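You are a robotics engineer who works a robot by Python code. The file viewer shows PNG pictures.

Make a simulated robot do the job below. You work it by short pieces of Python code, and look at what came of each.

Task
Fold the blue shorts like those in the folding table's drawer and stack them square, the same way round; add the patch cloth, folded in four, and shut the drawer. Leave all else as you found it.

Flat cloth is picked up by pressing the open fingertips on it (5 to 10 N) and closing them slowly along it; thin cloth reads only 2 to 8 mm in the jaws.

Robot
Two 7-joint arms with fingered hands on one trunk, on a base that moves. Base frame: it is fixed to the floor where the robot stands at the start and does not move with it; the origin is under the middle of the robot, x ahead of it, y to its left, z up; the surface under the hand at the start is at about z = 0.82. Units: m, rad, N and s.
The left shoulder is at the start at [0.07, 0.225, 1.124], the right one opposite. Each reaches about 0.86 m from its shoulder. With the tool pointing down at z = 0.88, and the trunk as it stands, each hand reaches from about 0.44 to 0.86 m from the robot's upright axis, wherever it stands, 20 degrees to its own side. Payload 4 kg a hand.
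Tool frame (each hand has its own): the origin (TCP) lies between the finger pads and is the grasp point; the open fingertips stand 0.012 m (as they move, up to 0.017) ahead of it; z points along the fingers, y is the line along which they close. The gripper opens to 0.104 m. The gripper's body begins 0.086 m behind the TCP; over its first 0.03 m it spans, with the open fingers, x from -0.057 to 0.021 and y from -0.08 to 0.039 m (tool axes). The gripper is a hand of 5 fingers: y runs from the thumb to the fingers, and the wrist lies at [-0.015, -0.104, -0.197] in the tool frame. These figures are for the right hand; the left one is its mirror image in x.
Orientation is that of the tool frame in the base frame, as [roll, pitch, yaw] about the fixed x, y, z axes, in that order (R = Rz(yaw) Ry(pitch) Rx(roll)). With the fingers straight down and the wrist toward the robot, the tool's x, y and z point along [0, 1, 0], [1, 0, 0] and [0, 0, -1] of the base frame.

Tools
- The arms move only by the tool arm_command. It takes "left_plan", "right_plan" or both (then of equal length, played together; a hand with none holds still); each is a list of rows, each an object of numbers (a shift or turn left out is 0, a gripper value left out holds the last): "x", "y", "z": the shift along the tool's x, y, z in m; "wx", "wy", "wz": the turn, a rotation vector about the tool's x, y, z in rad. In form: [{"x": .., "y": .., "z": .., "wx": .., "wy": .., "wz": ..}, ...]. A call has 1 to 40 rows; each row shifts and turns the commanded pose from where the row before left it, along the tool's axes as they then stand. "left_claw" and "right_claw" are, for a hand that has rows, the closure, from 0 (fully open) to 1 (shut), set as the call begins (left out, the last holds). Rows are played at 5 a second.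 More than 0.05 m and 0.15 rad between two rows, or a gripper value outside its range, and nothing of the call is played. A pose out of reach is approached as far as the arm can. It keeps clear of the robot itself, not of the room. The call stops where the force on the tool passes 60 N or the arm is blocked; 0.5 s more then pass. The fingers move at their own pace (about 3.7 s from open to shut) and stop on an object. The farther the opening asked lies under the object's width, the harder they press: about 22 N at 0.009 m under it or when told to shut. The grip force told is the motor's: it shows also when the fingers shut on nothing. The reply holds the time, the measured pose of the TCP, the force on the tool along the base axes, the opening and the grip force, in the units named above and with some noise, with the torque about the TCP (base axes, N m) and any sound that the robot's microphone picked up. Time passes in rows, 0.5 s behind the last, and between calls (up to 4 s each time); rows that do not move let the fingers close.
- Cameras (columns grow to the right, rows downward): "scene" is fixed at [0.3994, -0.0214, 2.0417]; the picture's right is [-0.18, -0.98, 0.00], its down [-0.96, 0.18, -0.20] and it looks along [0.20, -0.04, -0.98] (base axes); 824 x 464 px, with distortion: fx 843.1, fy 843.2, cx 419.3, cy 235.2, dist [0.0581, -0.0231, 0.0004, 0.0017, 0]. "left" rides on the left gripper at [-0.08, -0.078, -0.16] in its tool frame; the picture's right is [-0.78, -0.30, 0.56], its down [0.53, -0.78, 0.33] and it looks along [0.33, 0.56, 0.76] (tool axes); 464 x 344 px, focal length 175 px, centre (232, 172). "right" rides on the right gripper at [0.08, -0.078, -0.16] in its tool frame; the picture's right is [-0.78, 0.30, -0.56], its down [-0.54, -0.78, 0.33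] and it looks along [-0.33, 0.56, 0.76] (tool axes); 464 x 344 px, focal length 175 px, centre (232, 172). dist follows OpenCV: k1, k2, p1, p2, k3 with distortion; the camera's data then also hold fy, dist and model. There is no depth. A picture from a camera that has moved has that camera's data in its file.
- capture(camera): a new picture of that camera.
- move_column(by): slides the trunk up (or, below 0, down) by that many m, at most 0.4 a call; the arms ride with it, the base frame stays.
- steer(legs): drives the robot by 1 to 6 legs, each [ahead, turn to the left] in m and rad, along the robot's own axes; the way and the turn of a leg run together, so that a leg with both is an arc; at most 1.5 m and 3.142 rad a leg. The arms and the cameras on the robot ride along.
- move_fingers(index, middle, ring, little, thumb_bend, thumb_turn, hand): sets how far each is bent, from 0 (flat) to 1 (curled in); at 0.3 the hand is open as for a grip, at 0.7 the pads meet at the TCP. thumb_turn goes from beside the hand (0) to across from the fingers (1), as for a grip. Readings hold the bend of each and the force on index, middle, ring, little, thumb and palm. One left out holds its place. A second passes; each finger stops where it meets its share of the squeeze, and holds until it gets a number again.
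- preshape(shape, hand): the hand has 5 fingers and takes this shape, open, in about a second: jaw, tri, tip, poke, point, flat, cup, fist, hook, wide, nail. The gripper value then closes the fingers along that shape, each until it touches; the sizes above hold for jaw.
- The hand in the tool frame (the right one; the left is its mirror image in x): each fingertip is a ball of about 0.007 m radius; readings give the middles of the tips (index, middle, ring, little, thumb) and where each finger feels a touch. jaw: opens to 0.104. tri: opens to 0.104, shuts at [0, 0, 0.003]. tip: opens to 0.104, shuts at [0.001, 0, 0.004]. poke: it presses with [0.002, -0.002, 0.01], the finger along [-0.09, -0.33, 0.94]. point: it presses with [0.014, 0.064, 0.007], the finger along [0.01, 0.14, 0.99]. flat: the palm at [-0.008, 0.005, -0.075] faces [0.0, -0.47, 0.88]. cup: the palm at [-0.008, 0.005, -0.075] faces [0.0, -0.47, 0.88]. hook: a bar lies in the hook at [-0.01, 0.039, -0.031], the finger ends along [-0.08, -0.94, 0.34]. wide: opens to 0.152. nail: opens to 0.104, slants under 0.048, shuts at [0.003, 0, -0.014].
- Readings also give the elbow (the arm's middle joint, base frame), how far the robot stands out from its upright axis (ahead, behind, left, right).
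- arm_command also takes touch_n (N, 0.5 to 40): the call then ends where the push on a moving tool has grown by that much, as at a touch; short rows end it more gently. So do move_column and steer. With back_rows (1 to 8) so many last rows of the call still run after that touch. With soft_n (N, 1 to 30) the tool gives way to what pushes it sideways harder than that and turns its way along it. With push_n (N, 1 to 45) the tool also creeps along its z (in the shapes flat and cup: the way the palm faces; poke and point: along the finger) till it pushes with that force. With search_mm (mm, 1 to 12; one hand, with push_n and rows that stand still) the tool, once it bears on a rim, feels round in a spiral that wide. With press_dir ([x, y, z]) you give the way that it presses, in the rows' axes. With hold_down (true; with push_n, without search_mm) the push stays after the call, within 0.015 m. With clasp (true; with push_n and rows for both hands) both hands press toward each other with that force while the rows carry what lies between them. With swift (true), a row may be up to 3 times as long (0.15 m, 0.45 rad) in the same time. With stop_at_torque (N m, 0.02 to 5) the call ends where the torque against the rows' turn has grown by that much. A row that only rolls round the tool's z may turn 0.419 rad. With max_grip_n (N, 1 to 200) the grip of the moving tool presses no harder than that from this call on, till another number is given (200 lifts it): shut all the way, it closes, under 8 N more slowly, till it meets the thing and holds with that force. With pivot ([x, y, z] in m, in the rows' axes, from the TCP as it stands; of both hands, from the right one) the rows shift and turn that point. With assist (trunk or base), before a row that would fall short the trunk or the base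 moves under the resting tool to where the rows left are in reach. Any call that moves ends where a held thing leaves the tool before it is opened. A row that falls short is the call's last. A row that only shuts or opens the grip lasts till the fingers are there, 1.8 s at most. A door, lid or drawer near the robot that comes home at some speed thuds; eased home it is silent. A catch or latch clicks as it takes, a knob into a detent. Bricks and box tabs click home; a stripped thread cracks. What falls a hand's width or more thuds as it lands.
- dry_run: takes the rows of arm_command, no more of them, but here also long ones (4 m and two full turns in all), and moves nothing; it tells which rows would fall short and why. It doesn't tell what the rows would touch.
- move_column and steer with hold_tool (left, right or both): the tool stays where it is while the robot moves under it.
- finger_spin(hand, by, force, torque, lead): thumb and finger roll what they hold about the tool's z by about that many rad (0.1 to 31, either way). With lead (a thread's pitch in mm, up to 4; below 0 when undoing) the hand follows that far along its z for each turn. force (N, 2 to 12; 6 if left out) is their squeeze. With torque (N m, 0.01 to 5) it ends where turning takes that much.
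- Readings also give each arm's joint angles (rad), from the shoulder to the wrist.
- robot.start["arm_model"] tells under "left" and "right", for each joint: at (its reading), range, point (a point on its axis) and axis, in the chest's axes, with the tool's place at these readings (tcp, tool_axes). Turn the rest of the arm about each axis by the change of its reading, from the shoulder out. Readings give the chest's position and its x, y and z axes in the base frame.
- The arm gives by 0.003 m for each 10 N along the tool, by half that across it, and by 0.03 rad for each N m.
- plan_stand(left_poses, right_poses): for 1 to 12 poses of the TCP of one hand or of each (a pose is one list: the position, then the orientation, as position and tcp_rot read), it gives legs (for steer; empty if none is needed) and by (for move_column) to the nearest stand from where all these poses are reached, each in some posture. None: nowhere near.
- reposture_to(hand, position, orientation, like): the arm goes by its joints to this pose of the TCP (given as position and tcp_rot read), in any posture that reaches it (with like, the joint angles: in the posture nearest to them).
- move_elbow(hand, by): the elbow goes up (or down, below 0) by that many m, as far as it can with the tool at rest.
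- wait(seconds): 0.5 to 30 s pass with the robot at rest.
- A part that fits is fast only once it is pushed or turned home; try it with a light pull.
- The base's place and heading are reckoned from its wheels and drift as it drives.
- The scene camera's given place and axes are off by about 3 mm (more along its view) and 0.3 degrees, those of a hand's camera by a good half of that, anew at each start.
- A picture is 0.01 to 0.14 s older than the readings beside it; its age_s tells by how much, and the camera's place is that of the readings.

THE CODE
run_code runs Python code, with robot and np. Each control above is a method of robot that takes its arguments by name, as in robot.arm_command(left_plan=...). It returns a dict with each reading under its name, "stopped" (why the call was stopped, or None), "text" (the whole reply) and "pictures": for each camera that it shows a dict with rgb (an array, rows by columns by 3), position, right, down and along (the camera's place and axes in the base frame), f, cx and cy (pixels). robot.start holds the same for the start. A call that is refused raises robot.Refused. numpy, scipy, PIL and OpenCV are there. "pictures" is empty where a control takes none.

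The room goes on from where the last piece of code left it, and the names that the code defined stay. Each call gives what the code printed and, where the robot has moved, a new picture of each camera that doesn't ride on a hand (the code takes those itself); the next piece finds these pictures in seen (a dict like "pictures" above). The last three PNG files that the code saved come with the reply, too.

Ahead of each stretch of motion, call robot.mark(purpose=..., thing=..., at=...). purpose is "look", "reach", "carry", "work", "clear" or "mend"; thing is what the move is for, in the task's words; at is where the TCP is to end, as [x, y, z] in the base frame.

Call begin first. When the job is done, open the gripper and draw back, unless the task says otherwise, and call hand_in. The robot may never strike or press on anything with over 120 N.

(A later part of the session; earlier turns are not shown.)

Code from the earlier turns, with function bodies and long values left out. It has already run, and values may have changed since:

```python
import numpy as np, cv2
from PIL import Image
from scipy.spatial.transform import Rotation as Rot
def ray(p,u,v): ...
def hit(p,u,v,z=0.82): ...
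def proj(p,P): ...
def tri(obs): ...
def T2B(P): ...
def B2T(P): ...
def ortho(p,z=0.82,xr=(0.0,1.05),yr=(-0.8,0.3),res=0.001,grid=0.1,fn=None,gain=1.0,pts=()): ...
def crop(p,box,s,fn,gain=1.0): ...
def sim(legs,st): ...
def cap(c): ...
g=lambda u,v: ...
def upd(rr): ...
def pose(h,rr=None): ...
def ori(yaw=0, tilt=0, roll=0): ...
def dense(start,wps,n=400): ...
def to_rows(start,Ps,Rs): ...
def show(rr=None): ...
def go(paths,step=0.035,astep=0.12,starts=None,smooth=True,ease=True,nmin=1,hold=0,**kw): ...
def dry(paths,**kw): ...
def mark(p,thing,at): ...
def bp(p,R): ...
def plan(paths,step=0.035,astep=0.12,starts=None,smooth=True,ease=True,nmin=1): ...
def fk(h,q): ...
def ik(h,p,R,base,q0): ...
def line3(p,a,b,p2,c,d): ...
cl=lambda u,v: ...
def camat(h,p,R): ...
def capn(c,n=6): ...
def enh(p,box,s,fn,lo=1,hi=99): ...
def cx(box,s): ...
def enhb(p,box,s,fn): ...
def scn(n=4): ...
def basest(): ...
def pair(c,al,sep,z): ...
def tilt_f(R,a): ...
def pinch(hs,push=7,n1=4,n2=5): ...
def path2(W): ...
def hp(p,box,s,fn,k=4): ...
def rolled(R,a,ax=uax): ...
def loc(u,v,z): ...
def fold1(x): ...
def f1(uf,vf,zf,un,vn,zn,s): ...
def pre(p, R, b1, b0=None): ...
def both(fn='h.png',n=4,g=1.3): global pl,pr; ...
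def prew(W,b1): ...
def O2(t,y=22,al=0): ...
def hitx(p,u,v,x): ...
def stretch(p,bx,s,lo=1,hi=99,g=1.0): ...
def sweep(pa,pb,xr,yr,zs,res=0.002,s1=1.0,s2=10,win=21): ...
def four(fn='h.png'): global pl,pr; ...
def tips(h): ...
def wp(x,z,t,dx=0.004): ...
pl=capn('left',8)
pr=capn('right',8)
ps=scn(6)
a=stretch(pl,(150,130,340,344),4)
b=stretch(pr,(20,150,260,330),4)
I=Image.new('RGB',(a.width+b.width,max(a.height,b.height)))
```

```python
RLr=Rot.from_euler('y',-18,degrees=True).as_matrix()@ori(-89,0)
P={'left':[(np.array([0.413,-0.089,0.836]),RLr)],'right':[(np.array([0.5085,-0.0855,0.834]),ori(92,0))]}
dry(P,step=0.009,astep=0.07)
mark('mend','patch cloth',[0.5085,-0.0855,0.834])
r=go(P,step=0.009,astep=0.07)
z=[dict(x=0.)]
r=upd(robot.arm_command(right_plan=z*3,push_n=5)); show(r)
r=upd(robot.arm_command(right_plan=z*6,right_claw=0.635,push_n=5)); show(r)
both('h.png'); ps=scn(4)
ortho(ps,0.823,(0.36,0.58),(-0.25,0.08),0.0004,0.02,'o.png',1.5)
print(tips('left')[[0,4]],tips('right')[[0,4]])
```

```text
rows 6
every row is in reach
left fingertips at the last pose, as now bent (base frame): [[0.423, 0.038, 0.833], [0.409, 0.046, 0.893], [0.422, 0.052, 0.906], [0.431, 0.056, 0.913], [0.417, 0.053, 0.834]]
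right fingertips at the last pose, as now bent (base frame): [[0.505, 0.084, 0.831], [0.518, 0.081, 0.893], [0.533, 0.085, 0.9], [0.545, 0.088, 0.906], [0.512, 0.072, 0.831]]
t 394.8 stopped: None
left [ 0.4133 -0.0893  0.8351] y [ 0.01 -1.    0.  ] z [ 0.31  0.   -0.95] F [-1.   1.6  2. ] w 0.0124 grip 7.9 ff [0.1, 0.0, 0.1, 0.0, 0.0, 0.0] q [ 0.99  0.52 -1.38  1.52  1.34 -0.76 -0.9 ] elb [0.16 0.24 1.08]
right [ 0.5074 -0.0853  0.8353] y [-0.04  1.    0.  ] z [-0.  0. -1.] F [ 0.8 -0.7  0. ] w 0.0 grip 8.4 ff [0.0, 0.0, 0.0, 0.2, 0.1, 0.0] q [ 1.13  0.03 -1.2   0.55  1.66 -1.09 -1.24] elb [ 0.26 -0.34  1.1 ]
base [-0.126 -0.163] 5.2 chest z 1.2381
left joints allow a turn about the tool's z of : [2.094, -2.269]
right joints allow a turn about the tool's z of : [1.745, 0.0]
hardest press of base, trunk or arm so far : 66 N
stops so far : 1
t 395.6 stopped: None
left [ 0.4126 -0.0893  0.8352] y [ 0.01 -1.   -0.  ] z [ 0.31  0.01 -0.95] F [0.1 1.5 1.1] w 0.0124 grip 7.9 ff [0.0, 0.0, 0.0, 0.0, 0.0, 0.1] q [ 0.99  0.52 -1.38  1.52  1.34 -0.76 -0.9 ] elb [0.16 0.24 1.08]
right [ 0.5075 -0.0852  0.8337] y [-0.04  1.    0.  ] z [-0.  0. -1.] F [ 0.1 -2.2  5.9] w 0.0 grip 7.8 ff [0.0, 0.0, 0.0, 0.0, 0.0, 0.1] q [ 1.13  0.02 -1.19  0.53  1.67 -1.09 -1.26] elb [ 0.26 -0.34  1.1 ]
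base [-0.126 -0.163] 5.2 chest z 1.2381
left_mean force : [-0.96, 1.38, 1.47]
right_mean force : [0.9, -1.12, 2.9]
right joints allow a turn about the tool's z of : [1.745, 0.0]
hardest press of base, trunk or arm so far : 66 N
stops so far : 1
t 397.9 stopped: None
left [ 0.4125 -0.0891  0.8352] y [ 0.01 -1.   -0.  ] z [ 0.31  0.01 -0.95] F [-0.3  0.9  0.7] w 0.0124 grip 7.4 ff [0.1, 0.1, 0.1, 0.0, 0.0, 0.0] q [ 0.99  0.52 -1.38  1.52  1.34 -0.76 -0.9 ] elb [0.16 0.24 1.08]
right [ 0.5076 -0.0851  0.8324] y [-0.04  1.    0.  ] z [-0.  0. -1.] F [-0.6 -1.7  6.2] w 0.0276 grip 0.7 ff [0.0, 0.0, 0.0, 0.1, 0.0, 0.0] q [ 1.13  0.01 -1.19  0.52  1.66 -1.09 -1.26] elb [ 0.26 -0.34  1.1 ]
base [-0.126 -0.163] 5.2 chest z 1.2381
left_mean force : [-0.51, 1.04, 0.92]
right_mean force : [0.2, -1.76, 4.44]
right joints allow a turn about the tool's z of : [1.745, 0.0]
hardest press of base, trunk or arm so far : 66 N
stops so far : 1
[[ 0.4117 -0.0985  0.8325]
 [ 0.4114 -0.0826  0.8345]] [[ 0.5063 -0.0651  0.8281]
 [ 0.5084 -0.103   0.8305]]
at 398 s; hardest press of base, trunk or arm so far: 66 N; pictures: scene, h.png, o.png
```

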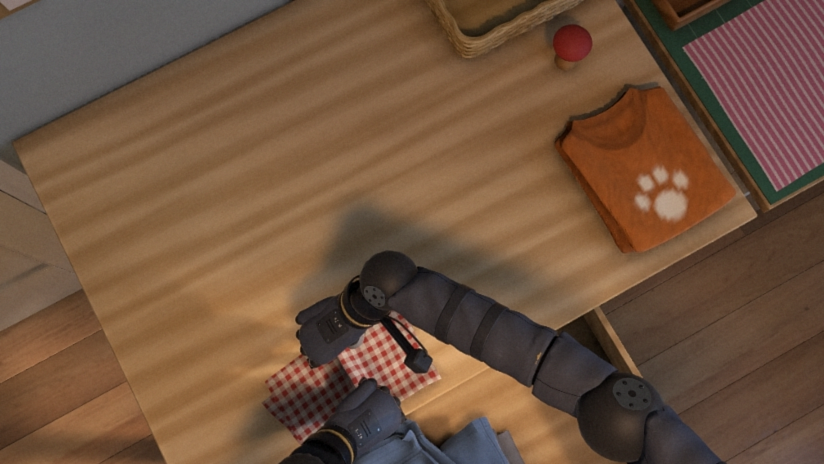

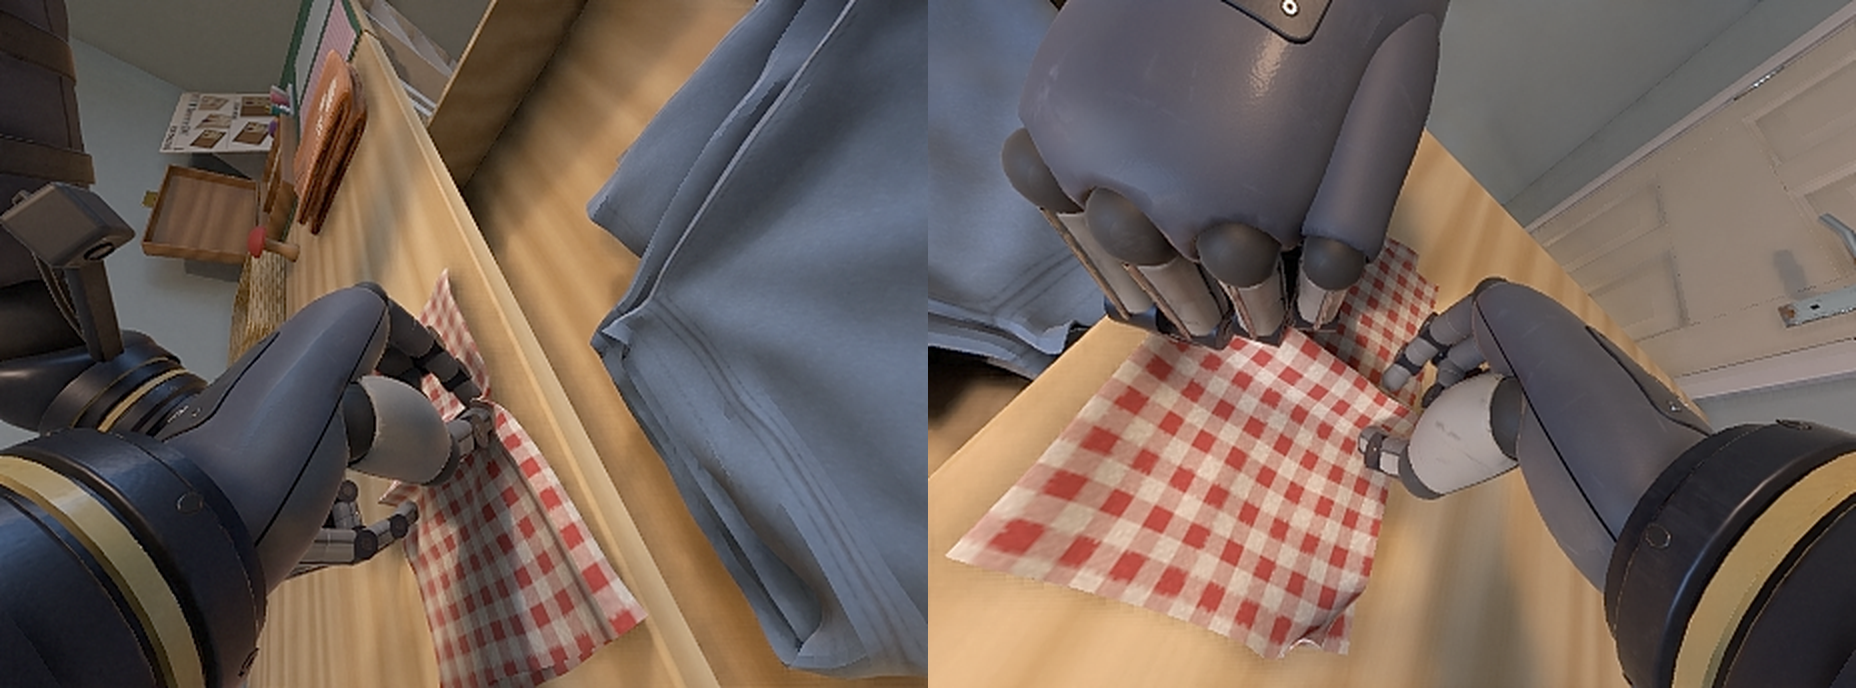

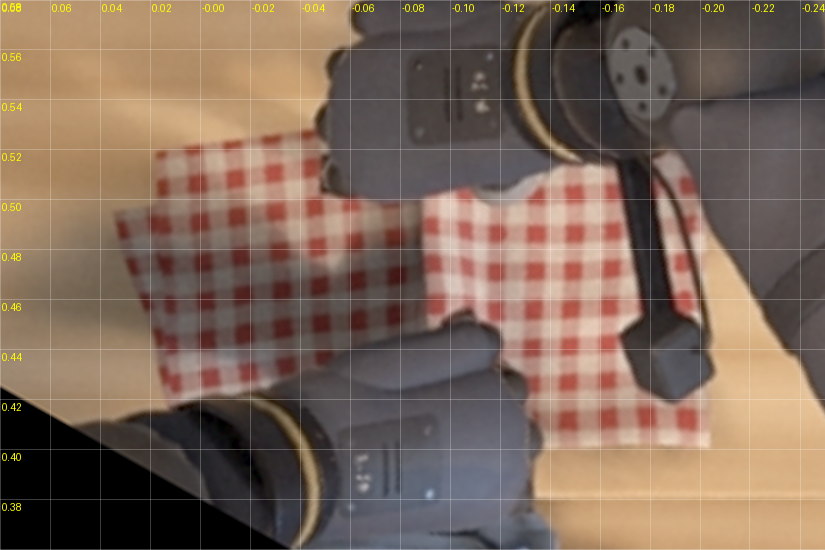

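```python
r=upd(robot.arm_command(right_plan=z*5,right_claw=0.54,push_n=5)); show(r)
both('h.png'); ps=scn(4)
ortho(ps,0.823,(0.36,0.58),(-0.25,0.08),0.0004,0.02,'o.png',1.5)
ortho(pr,0.823,(0.36,0.58),(-0.25,0.08),0.0004,0.02,'o2.png',1.5)
print(tips('left')[[0,4]],tips('right')[[0,4]])
```

```text
t 400.1 stopped: None
left [ 0.4127 -0.0894  0.8351] y [ 0.01 -1.   -0.  ] z [ 0.31  0.01 -0.95] F [-0.2  1.5  0.4] w 0.0124 grip 8.0 ff [0.0, 0.0, 0.1, 0.1, 0.0, 0.1] q [ 0.99  0.52 -1.38  1.52  1.34 -0.76 -0.9 ] elb [0.16 0.24 1.08]
right [ 0.5083 -0.0861  0.8321] y [-0.03  1.   -0.  ] z [ 0. -0. -1.] F [-0.3 -2.8  5.5] w 0.038 grip 2.5 ff [0.0, 0.0, 0.1, 0.1, 0.1, 0.0] q [ 1.13  0.01 -1.19  0.52  1.66 -1.09 -1.26] elb [ 0.26 -0.34  1.1 ]
base [-0.126 -0.163] 5.2 chest z 1.238
left_mean force : [-0.65, 0.83, 0.5]
right_mean force : [0.16, -0.83, 5.34]
right joints allow a turn about the tool's z of : [1.745, 0.0]
hardest press of base, trunk or arm so far : 66 N
stops so far : 1
[[ 0.4119 -0.0988  0.8324]
 [ 0.4116 -0.0829  0.8344]] [[ 0.507  -0.0656  0.8296]
 [ 0.5096 -0.1101  0.8304]]
at 400 s; hardest press of base, trunk or arm so far: 66 N; pictures: scene, h.png, o.png, o2.png
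```

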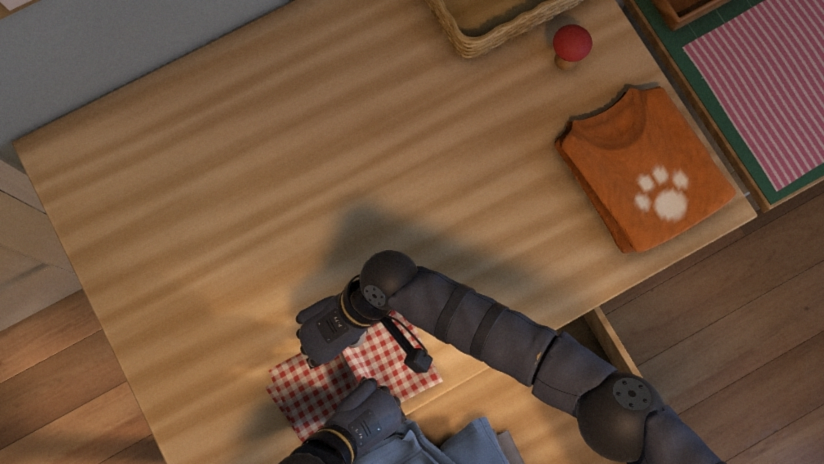

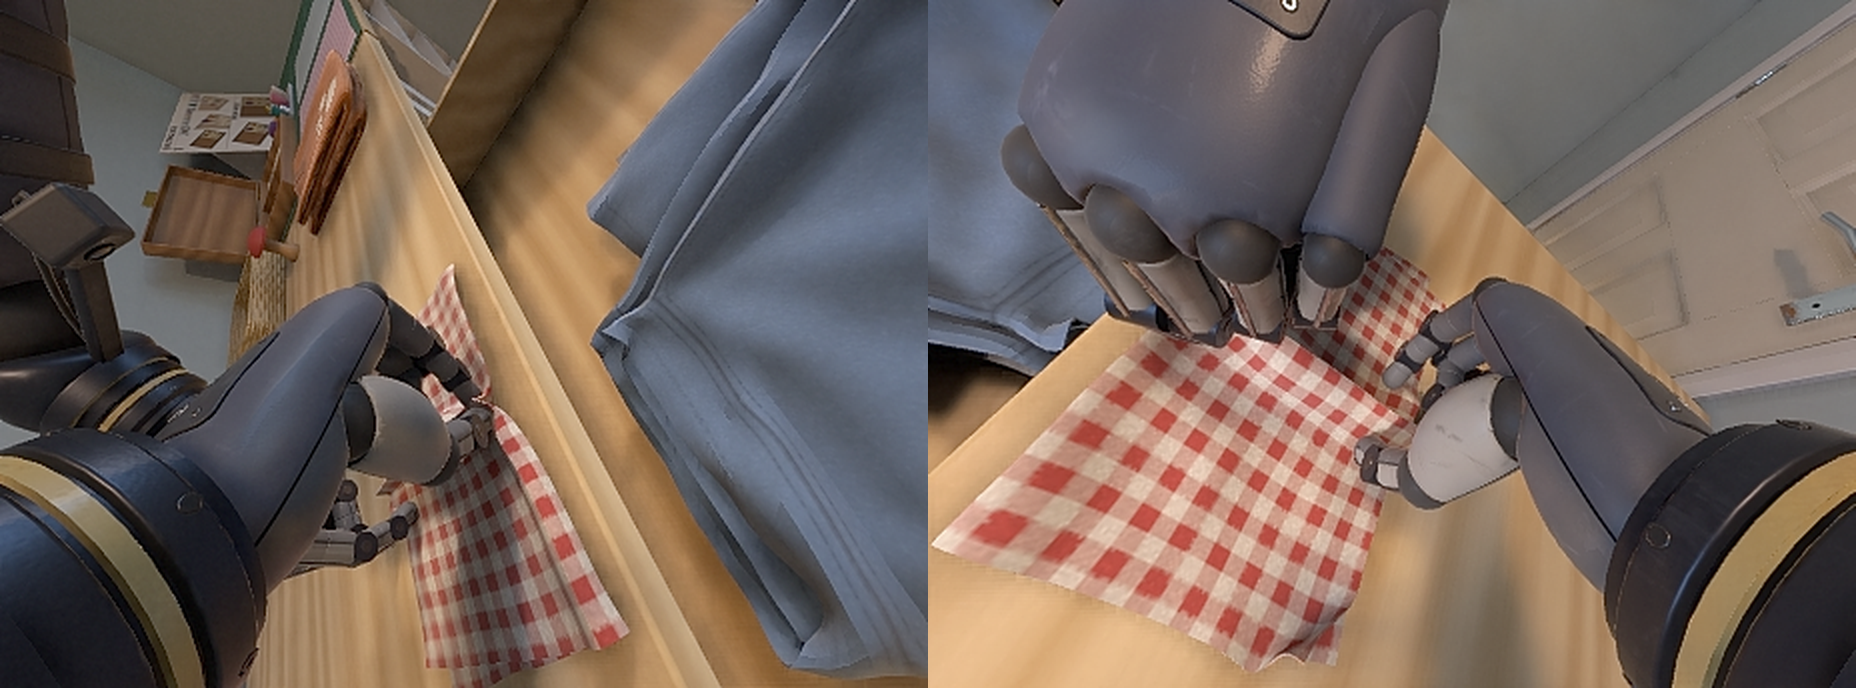

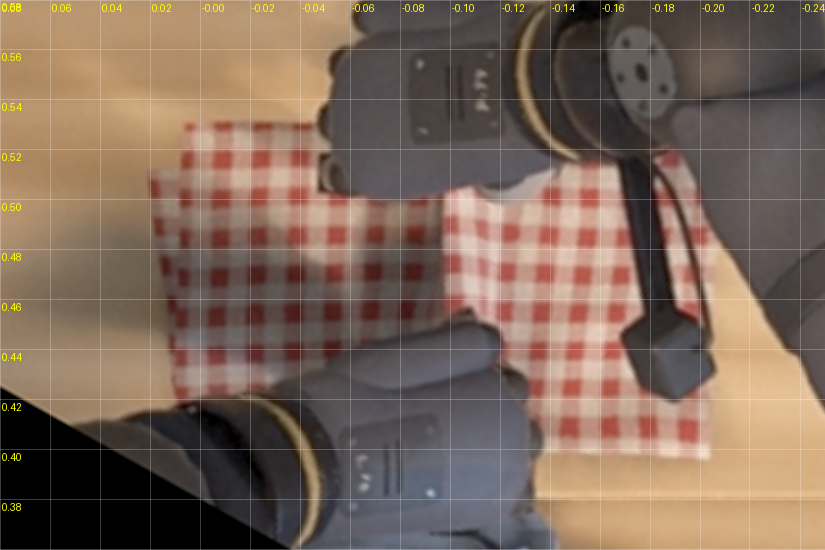

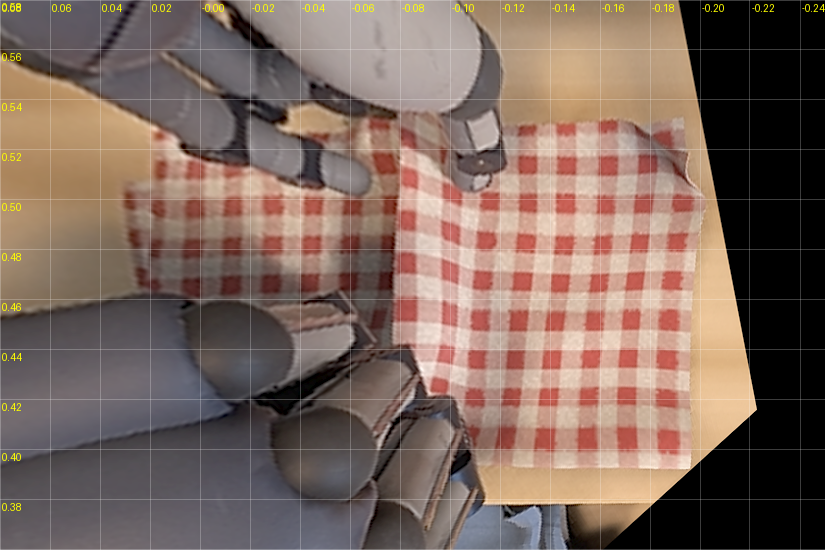

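```python
mark('mend','patch cloth',[0.487,-0.087,0.834])
Rr=ori(91,0)
r=go({'right':[(np.array([0.507,-0.086,0.846]),Rr),(np.array([0.490,-0.087,0.847]),Rr),(np.array([0.487,-0.087,0.837]),Rr)]},step=0.008,right_claw=0.61)
r=upd(robot.arm_command(right_plan=z*4,push_n=6.5)); show(r)
both('h.png')
ortho(pr,0.823,(0.36,0.58),(-0.25,0.08),0.0004,0.02,'o2.png',1.5)
print(tips('left')[[0,4]],tips('right')[[0,4]])
```

```text
t 402.1 stopped: None
left [ 0.4131 -0.0892  0.8349] y [ 0.01 -1.   -0.  ] z [ 0.31  0.01 -0.95] F [1.6 0.9 0.5] w 0.0124 grip 7.9 ff [0.0, 0.0, 0.0, 0.0, 0.0, 0.0] q [ 0.99  0.52 -1.38  1.52  1.34 -0.76 -0.9 ] elb [0.16 0.24 1.08]
right [ 0.4864 -0.0867  0.8345] y [-0.02  1.    0.  ] z [ 0.  0. -1.] F [1.2 1.1 0.7] w 0.0408 grip 0.0 ff [0.0, 0.0, 0.1, 0.0, 0.1, 0.0] q [ 1.08  0.13 -1.22  0.8   1.6  -1.04 -1.08] elb [ 0.26 -0.38  1.09]
base [-0.126 -0.163] 5.2 chest z 1.238
right joints allow a turn about the tool's z of : [1.571, -0.349]
hardest press of base, trunk or arm so far : 66 N
stops so far : 1
t 403.4 stopped: None
left [ 0.4126 -0.0894  0.835 ] y [ 0.01 -1.   -0.  ] z [ 0.31  0.01 -0.95] F [1.  0.5 0.5] w 0.0124 grip 8.5 ff [0.0, 0.1, 0.1, 0.0, 0.0, 0.0] q [ 0.99  0.52 -1.38  1.52  1.34 -0.76 -0.9 ] elb [0.16 0.24 1.08]
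right [ 0.4862 -0.0861  0.8329] y [-0.02  1.   -0.  ] z [ 0.01 -0.   -1.  ] F [0.9 0.3 5.9] w 0.0416 grip 0.1 ff [0.0, 0.0, 0.1, 0.0, 0.0, 0.0] q [ 1.08  0.13 -1.22  0.79  1.6  -1.04 -1.08] elb [ 0.26 -0.37  1.09]
base [-0.126 -0.163] 5.2 chest z 1.238
left_mean force : [0.87, 0.8, 0.48]
right_mean force : [0.75, 0.86, 5.26]
right joints allow a turn about the tool's z of : [1.571, -0.175]
hardest press of base, trunk or arm so far : 66 N
stops so far : 1
[[ 0.4118 -0.0988  0.8323]
 [ 0.4115 -0.0829  0.8343]] [[ 0.4847 -0.0592  0.8287]
 [ 0.4862 -0.1148  0.8297]]
at 403 s; hardest press of base, trunk or arm so far: 66 N; pictures: scene, h.png, o2.png
```

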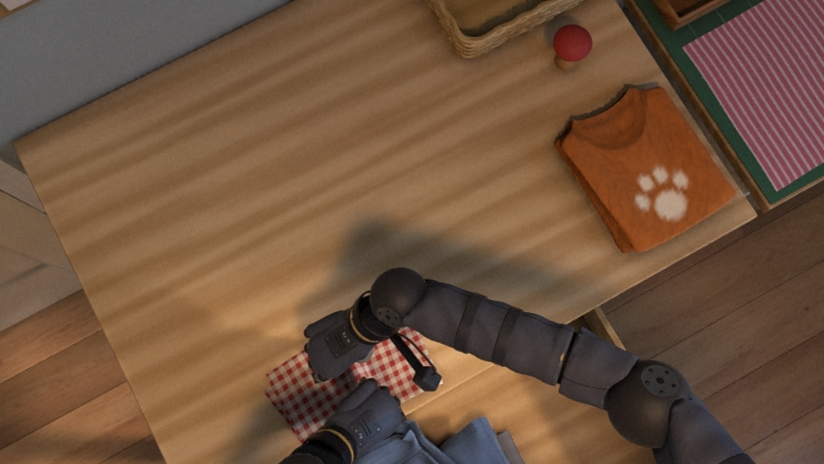

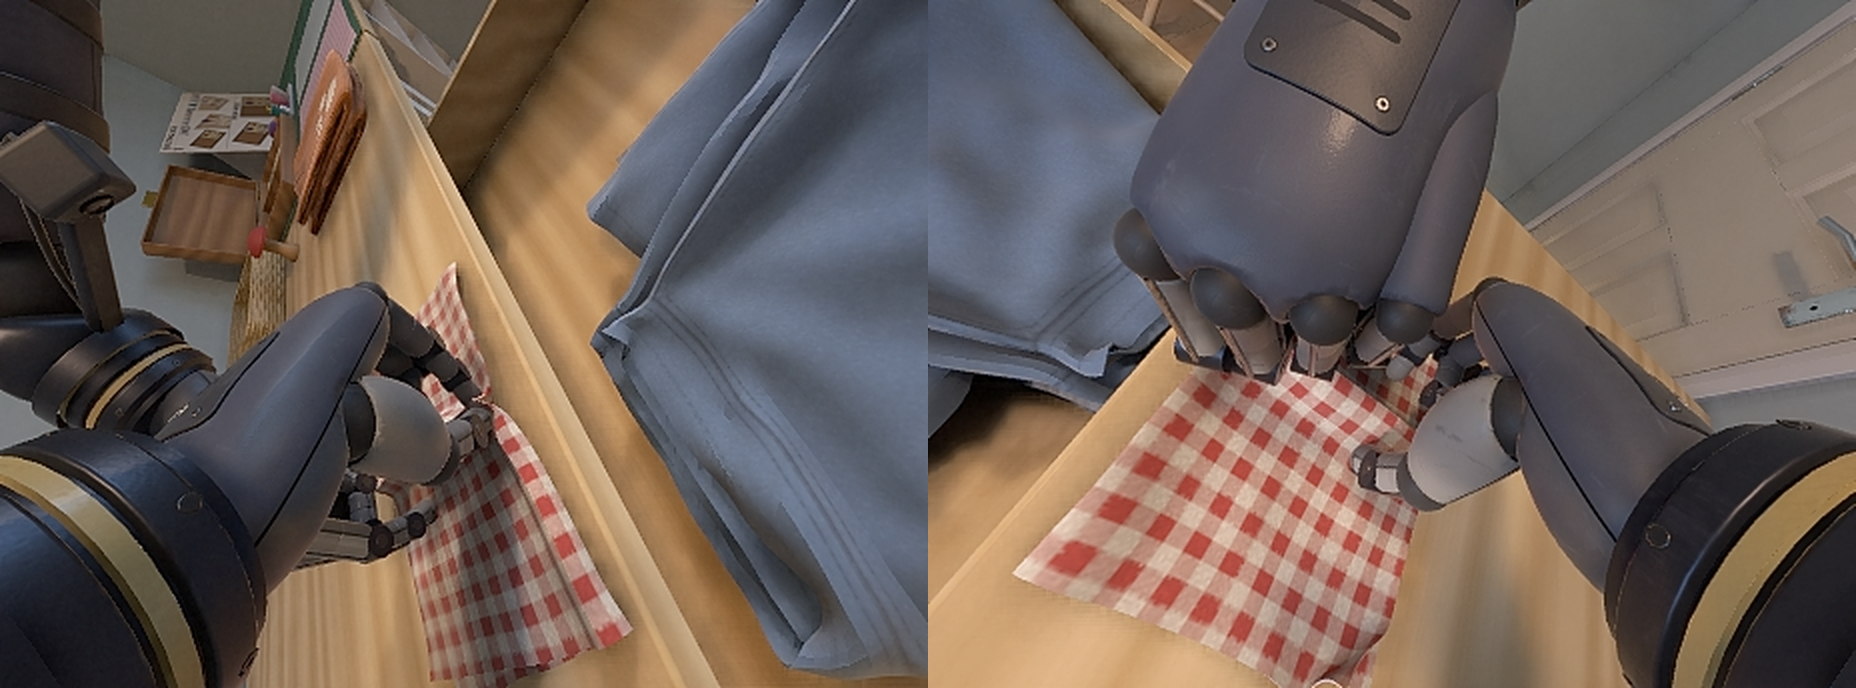

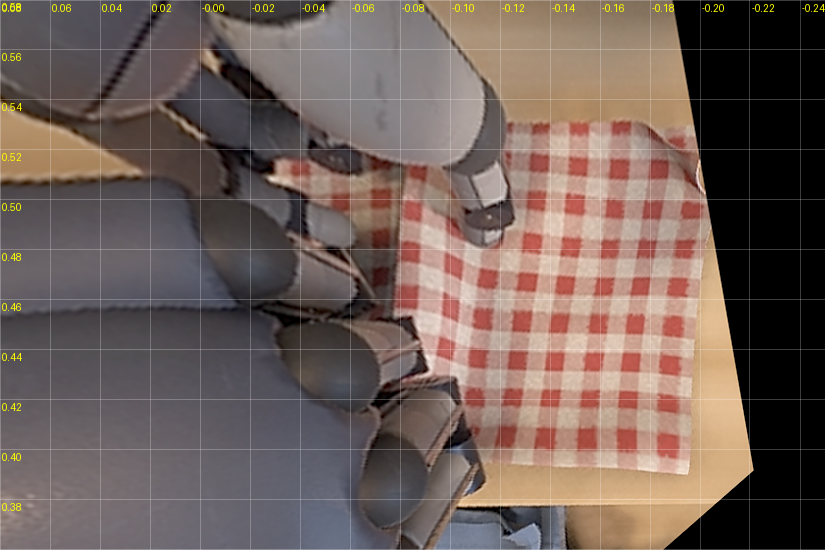

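```python
r=upd(robot.arm_command(right_plan=z*8,right_claw=1.0,push_n=6.5,max_grip_n=8)); show(r)
print(tips('left')[[0,4]],tips('right')[[0,4]])
both('h0.png')
mark('carry','patch cloth',[0.486,-0.088,0.872])
r=go({'left':[(np.array([0.413,-0.089,0.872]),RLr)],'right':[(np.array([0.486,-0.088,0.872]),ori(91,0))]},step=0.01,nmin=4)
both('h.png'); ps=scn(4)
ortho(ps,0.823,(0.36,0.58),(-0.25,0.08),0.0004,0.02,'o.png',1.5)
print(tips('left')[[0,4]],tips('right')[[0,4]])
```

```text
t 407.2 stopped: None
left [ 0.4126 -0.0893  0.8351] y [ 0.01 -1.   -0.  ] z [ 0.31  0.01 -0.95] F [1.  0.5 0.4] w 0.0124 grip 8.4 ff [0.0, 0.0, 0.0, 0.0, 0.0, 0.0] q [ 0.99  0.52 -1.38  1.52  1.34 -0.76 -0.9 ] elb [0.16 0.24 1.08]
right [ 0.4867 -0.0866  0.8334] y [-0.02  1.    0.  ] z [ 0.  0. -1.] F [1.3 0.9 6.6] w 0.0 grip 8.1 ff [0.0, 0.0, 0.0, 0.0, 0.0, 0.0] q [ 1.08  0.13 -1.22  0.79  1.6  -1.04 -1.09] elb [ 0.26 -0.37  1.09]
base [-0.126 -0.163] 5.2 chest z 1.238
left_mean force : [0.78, 0.76, 0.39]
right_mean force : [0.98, 1.31, 6.56]
right joints allow a turn about the tool's z of : [1.571, -0.175]
hardest press of base, trunk or arm so far : 66 N
stops so far : 1
[[ 0.4118 -0.0987  0.8324]
 [ 0.4115 -0.0828  0.8344]] [[ 0.4848 -0.0824  0.8305]
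 [ 0.4885 -0.0975  0.8304]]
t 409.2 stopped: None
left [ 0.4133 -0.0892  0.8719] y [ 0.02 -1.    0.01] z [ 0.31  0.   -0.95] F [ 1.4  0.1 -2.1] w 0.012 grip 7.7 ff [0.1, 0.0, 0.1, 0.0, 0.0, 0.1] q [ 1.03  0.55 -1.35  1.59  1.34 -0.82 -0.83] elb [0.16 0.25 1.09]
right [ 0.4859 -0.088   0.8684] y [-0.02  1.    0.01] z [-0.01  0.01 -1.  ] F [ 2.3  0.8 -0.7] w 0.0 grip 8.6 ff [0.0, 0.0, 0.0, 0.0, 0.0, 0.0] q [ 1.11  0.17 -1.2   0.89  1.59 -1.09 -1.  ] elb [ 0.26 -0.39  1.1 ]
base [-0.126 -0.163] 5.2 chest z 1.238
left joints allow a turn about the tool's z of : [2.094, -2.443]
right joints allow a turn about the tool's z of : [1.571, -0.349]
hardest press of base, trunk or arm so far : 66 N
stops so far : 1
[[ 0.4126 -0.0986  0.8692]
 [ 0.4121 -0.0827  0.8711]] [[ 0.4839 -0.0838  0.8655]
 [ 0.4866 -0.0999  0.8651]]
at 409 s; hardest press of base, trunk or arm so far: 66 N; pictures: scene, h0.png, h.png, o.png
```

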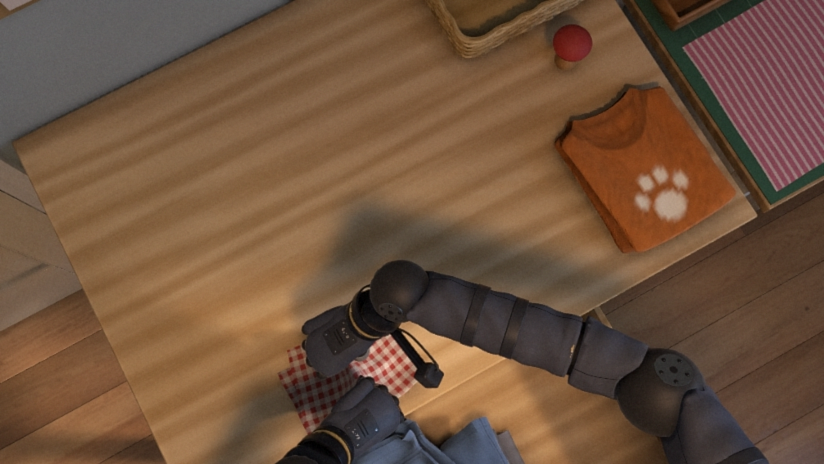

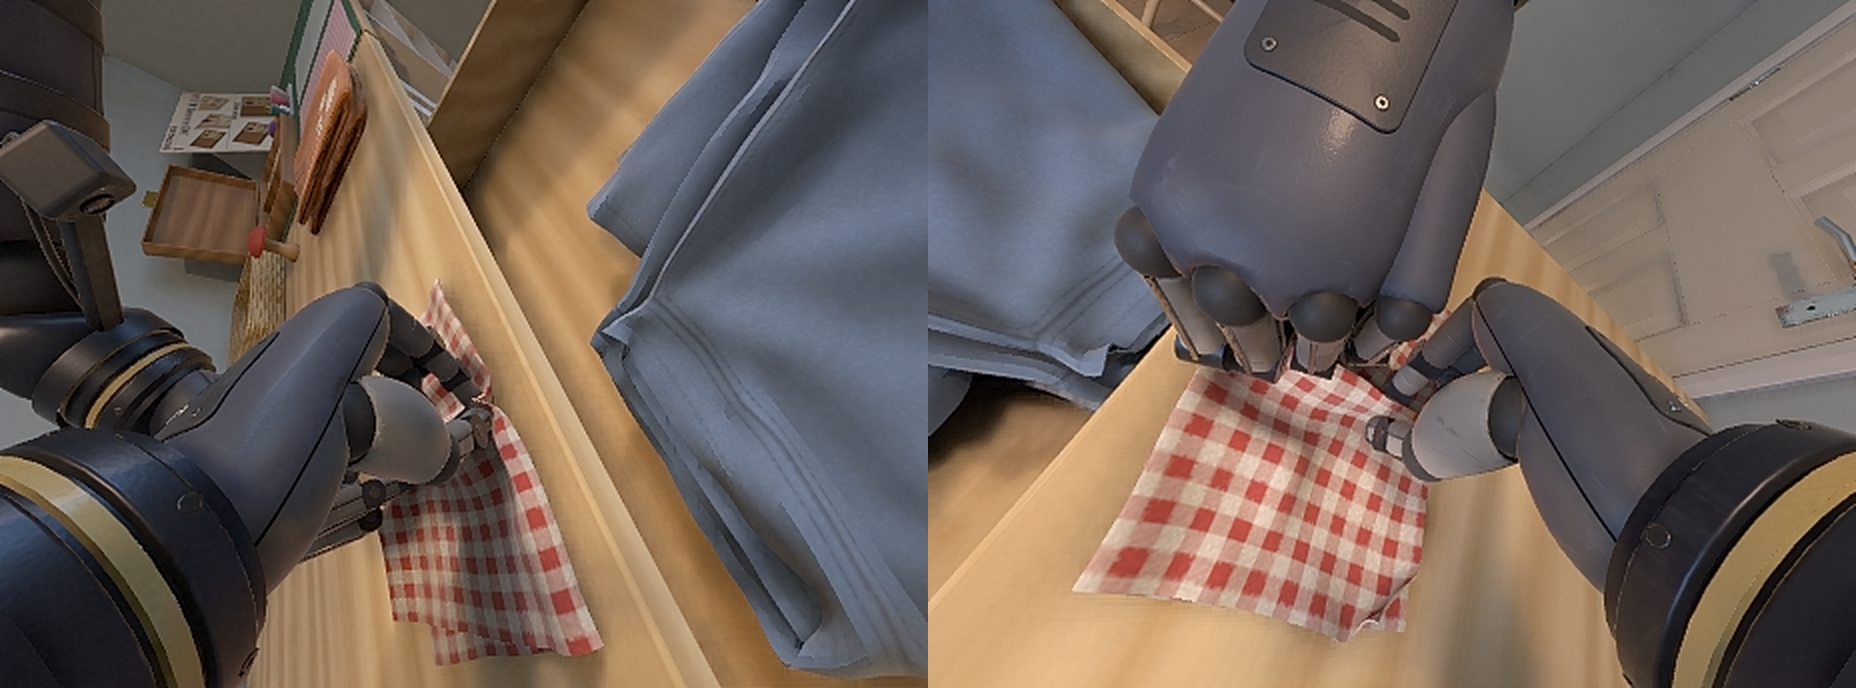

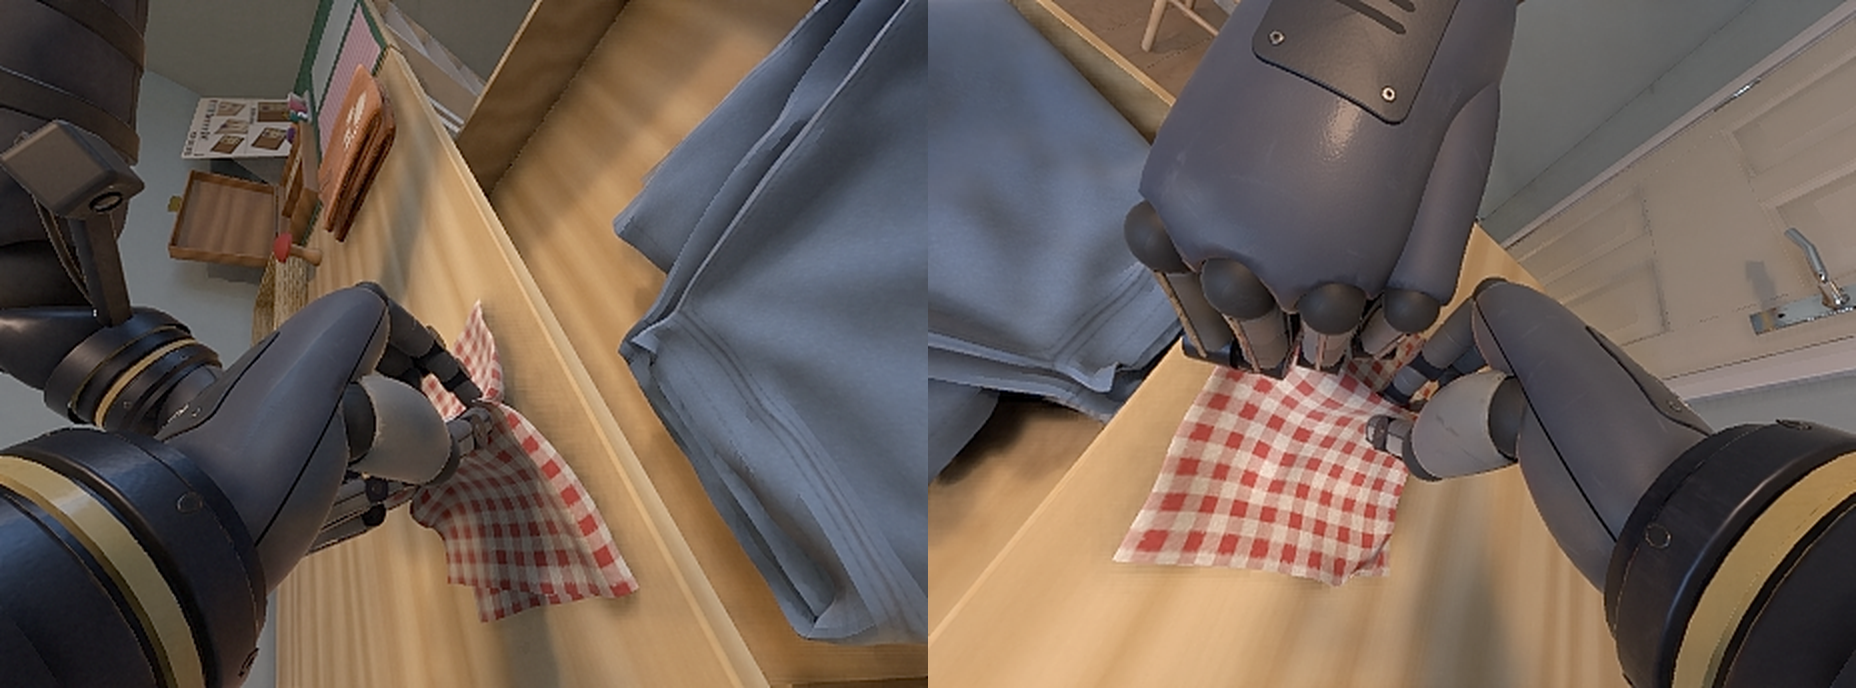

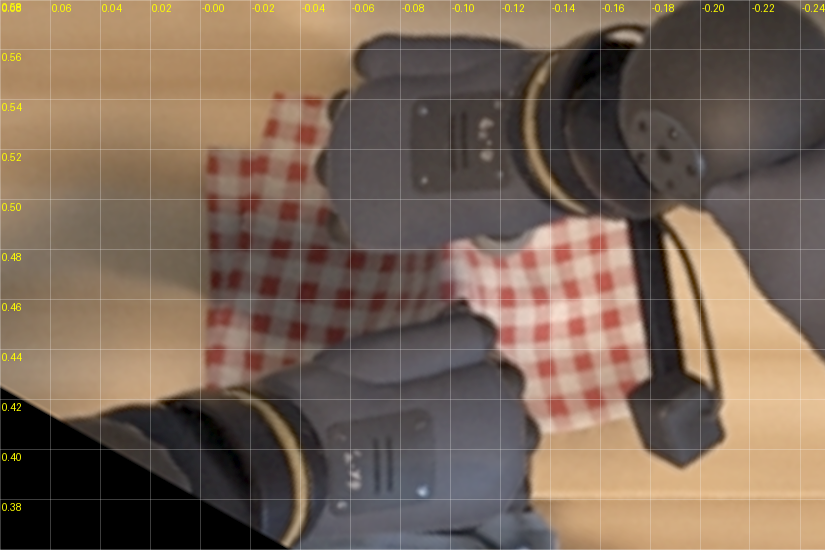

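```python
mark('work','patch cloth',[0.478,-0.088,0.965])
P={'left':[(np.array([0.412,-0.089,0.92]),RLr),(np.array([0.404,-0.088,0.965]),RLr)],'right':[(np.array([0.4855,-0.088,0.92]),ori(91,0)),(np.array([0.478,-0.088,0.965]),ori(91,0))]}
dry(P,step=0.012)
r=go(P,step=0.012)
both('h.png')
print(tips('left')[[0,4]],tips('right')[[0,4]])
a=stretch(pl,(170,130,340,310),5); b=stretch(pr,(70,140,260,320),5)
I=Image.new('RGB',(a.width+b.width,max(a.height,b.height))); I.paste(a,(0,0)); I.paste(b,(a.width,0)); I.save('a.png')
```

```text
rows 10
every row is in reach
left fingertips at the last pose, as now bent (base frame): [[0.413, 0.036, 0.963], [0.4, 0.045, 1.023], [0.412, 0.051, 1.036], [0.422, 0.055, 1.043], [0.408, 0.052, 0.964]]
right fingertips at the last pose, as now bent (base frame): [[0.478, 0.071, 0.961], [0.489, 0.069, 1.024], [0.506, 0.073, 1.031], [0.517, 0.076, 1.035], [0.485, 0.058, 0.962]]
t 411.8 stopped: None
left [ 0.4042 -0.0875  0.9653] y [ 0.02 -1.    0.01] z [ 0.31 -0.   -0.95] F [ 0.5 -1.2 -4.4] w 0.012 grip 7.4 ff [0.0, 0.0, 0.0, 0.0, 0.1, 0.0] q [ 1.17  0.61 -1.3   1.75  1.39 -0.96 -0.7 ] elb [0.17 0.27 1.13]
right [ 0.4778 -0.088   0.9651] y [-0.02  1.   -0.  ] z [ 0. -0. -1.] F [ 0.7  0.1 -0.4] w 0.0 grip 8.0 ff [0.0, 0.1, 0.0, 0.0, 0.0, 0.1] q [ 1.24  0.25 -1.19  1.1   1.6  -1.2  -0.79] elb [ 0.28 -0.41  1.14]
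base [-0.126 -0.163] 5.2 chest z 1.2385
left joints allow a turn about the tool's z of : [2.793, -2.443]
right joints allow a turn about the tool's z of : [1.745, -0.698]
hardest press of base, trunk or arm so far : 66 N
stops so far : 1
[[ 0.4035 -0.0969  0.9627]
 [ 0.4031 -0.081   0.9645]] [[ 0.4758 -0.0839  0.9622]
 [ 0.4785 -0.0999  0.9619]]
at 412 s; hardest press of base, trunk or arm so far: 66 N; pictures: scene, h.png, a.png
```

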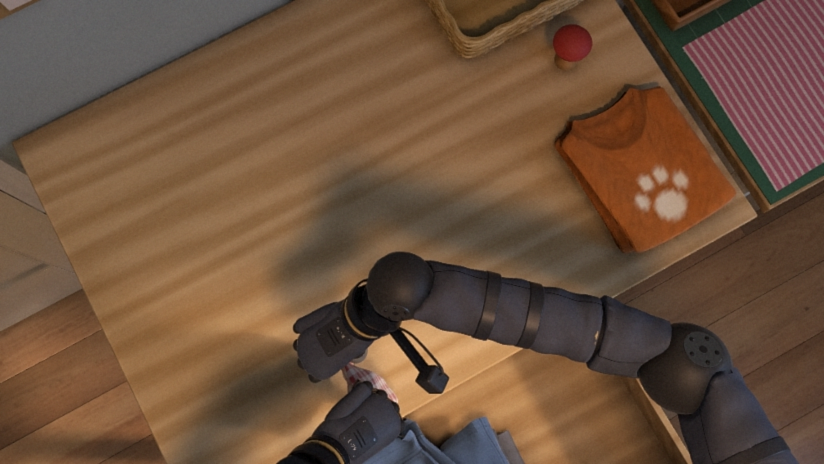

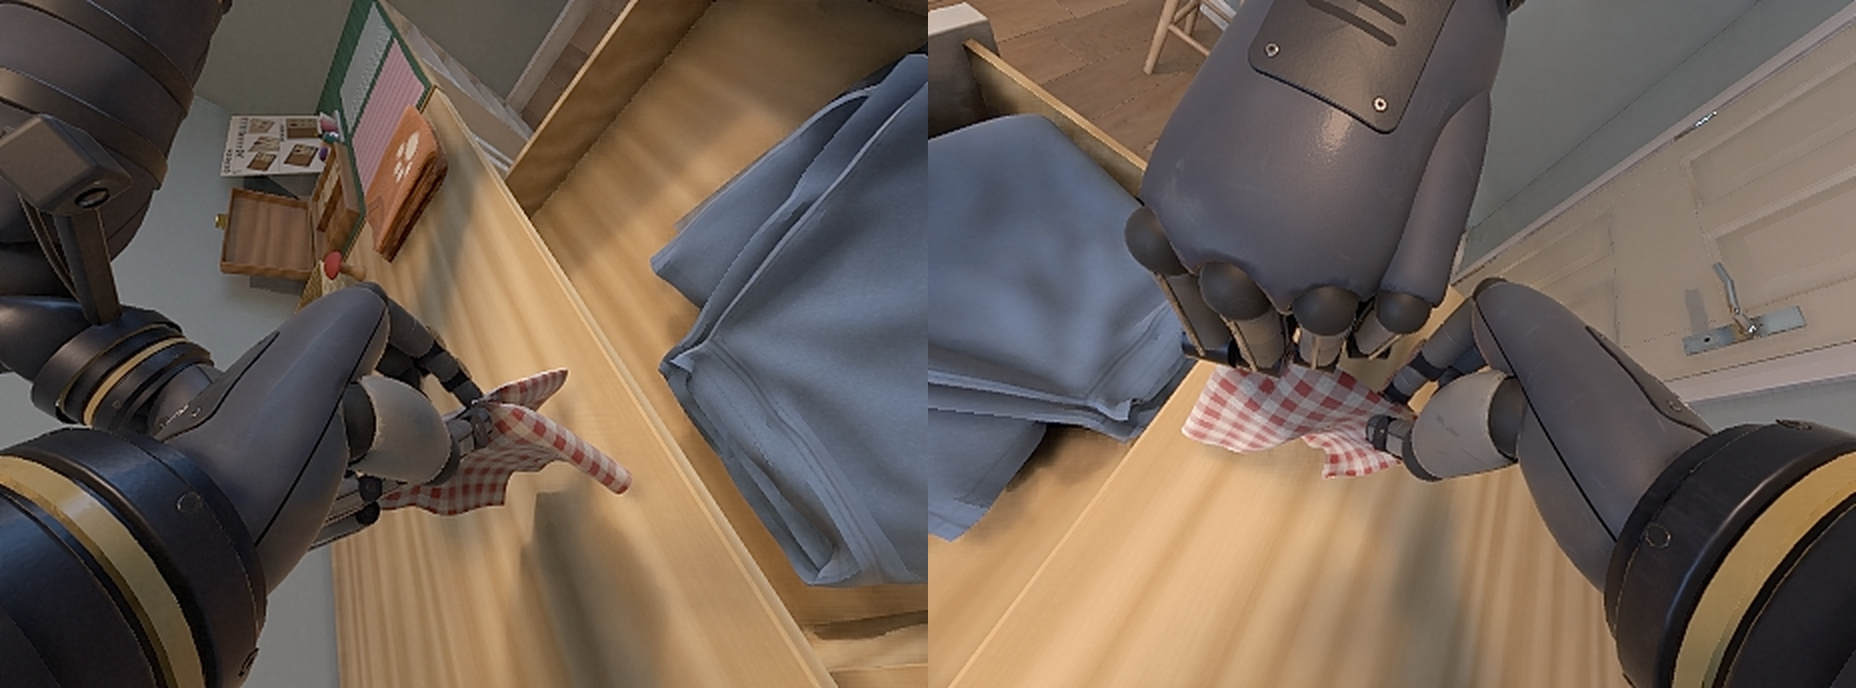

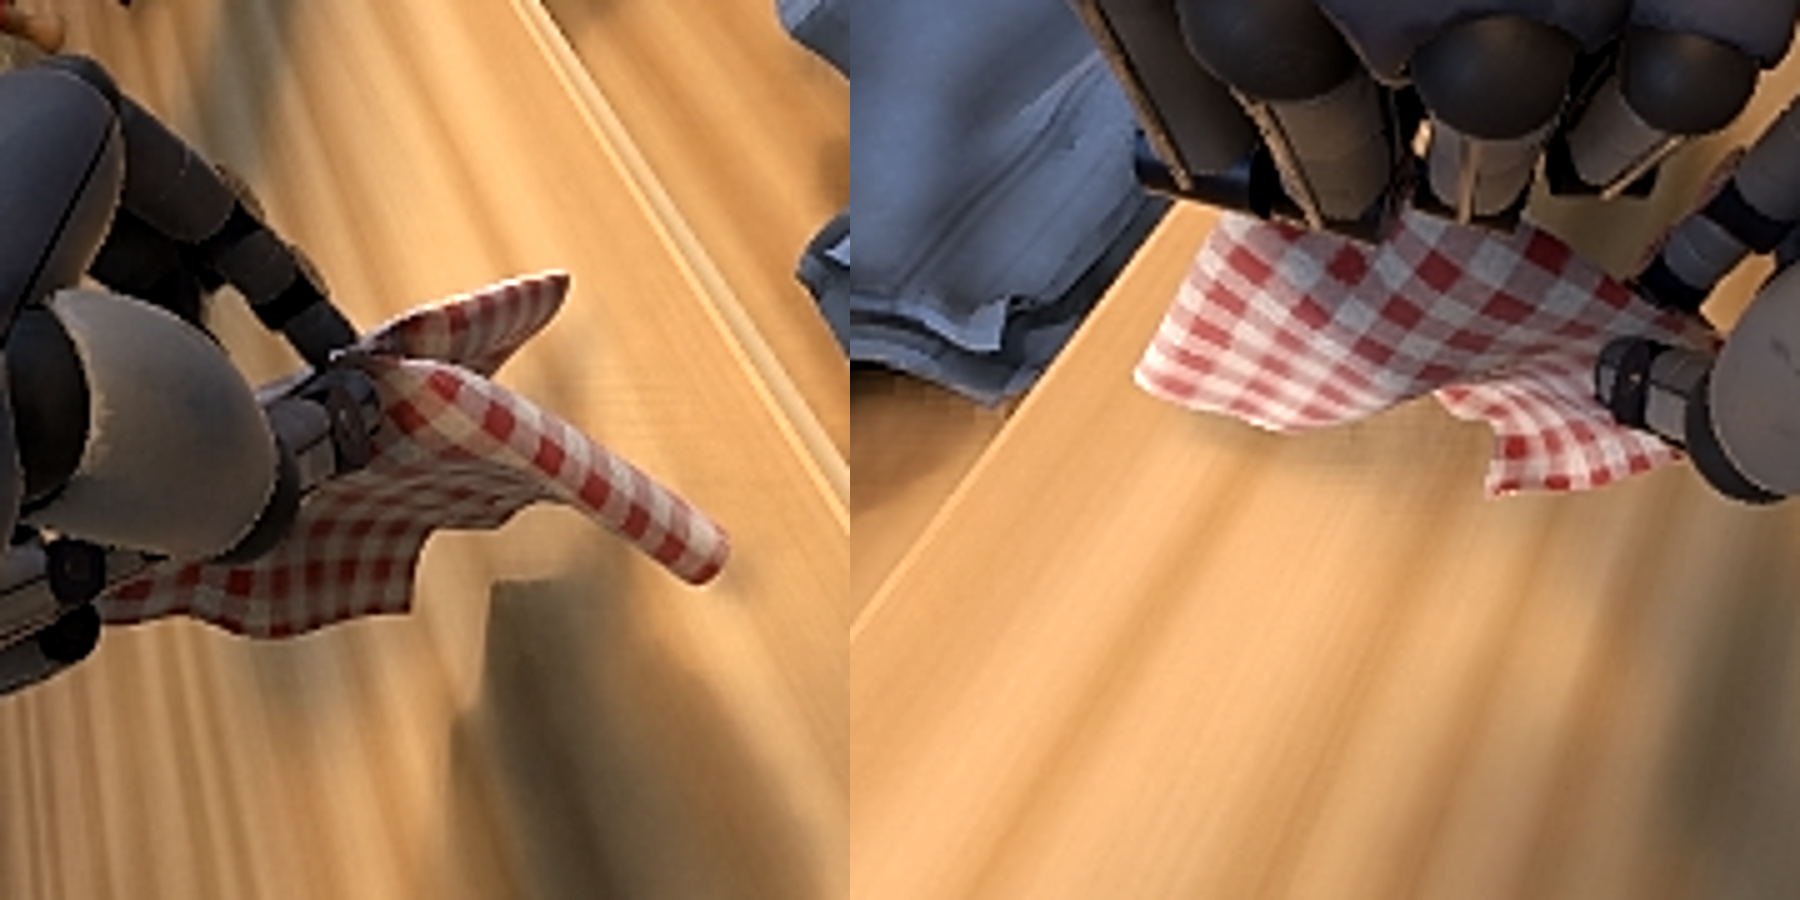

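```python
pl=capn('left',8); pr=capn('right',8); ps=scn(6)
cl=cx((170,130),5); cr=cx((70,140),5)
print('right tube end',tri([(pl,*cl(567,277)),(pr,*cr(1137-850,378))]))
def onsphere(p,u,v,c,L):
    d=ray(p,u,v); o=np.array(p['position'])
    # are ray() outputs in table frame?
    return o,d
print(onsphere(pl,*cl(715,565),0,0), pose('left')[0])
stretch(ps,(300,320,440,440),7).save('b.png')
```

```text
right tube end (array([0.41721218, 0.00814048, 0.85740403]), array([0.0005, 0.0005]))
(array([0.2669, 0.0767, 1.0925]), array([ 0.46431265,  0.06426353, -0.88333683])) [ 0.40424745 -0.08750689  0.9653    ]
at 412 s; hardest press of base, trunk or arm so far: 66 N; pictures: b.png
```

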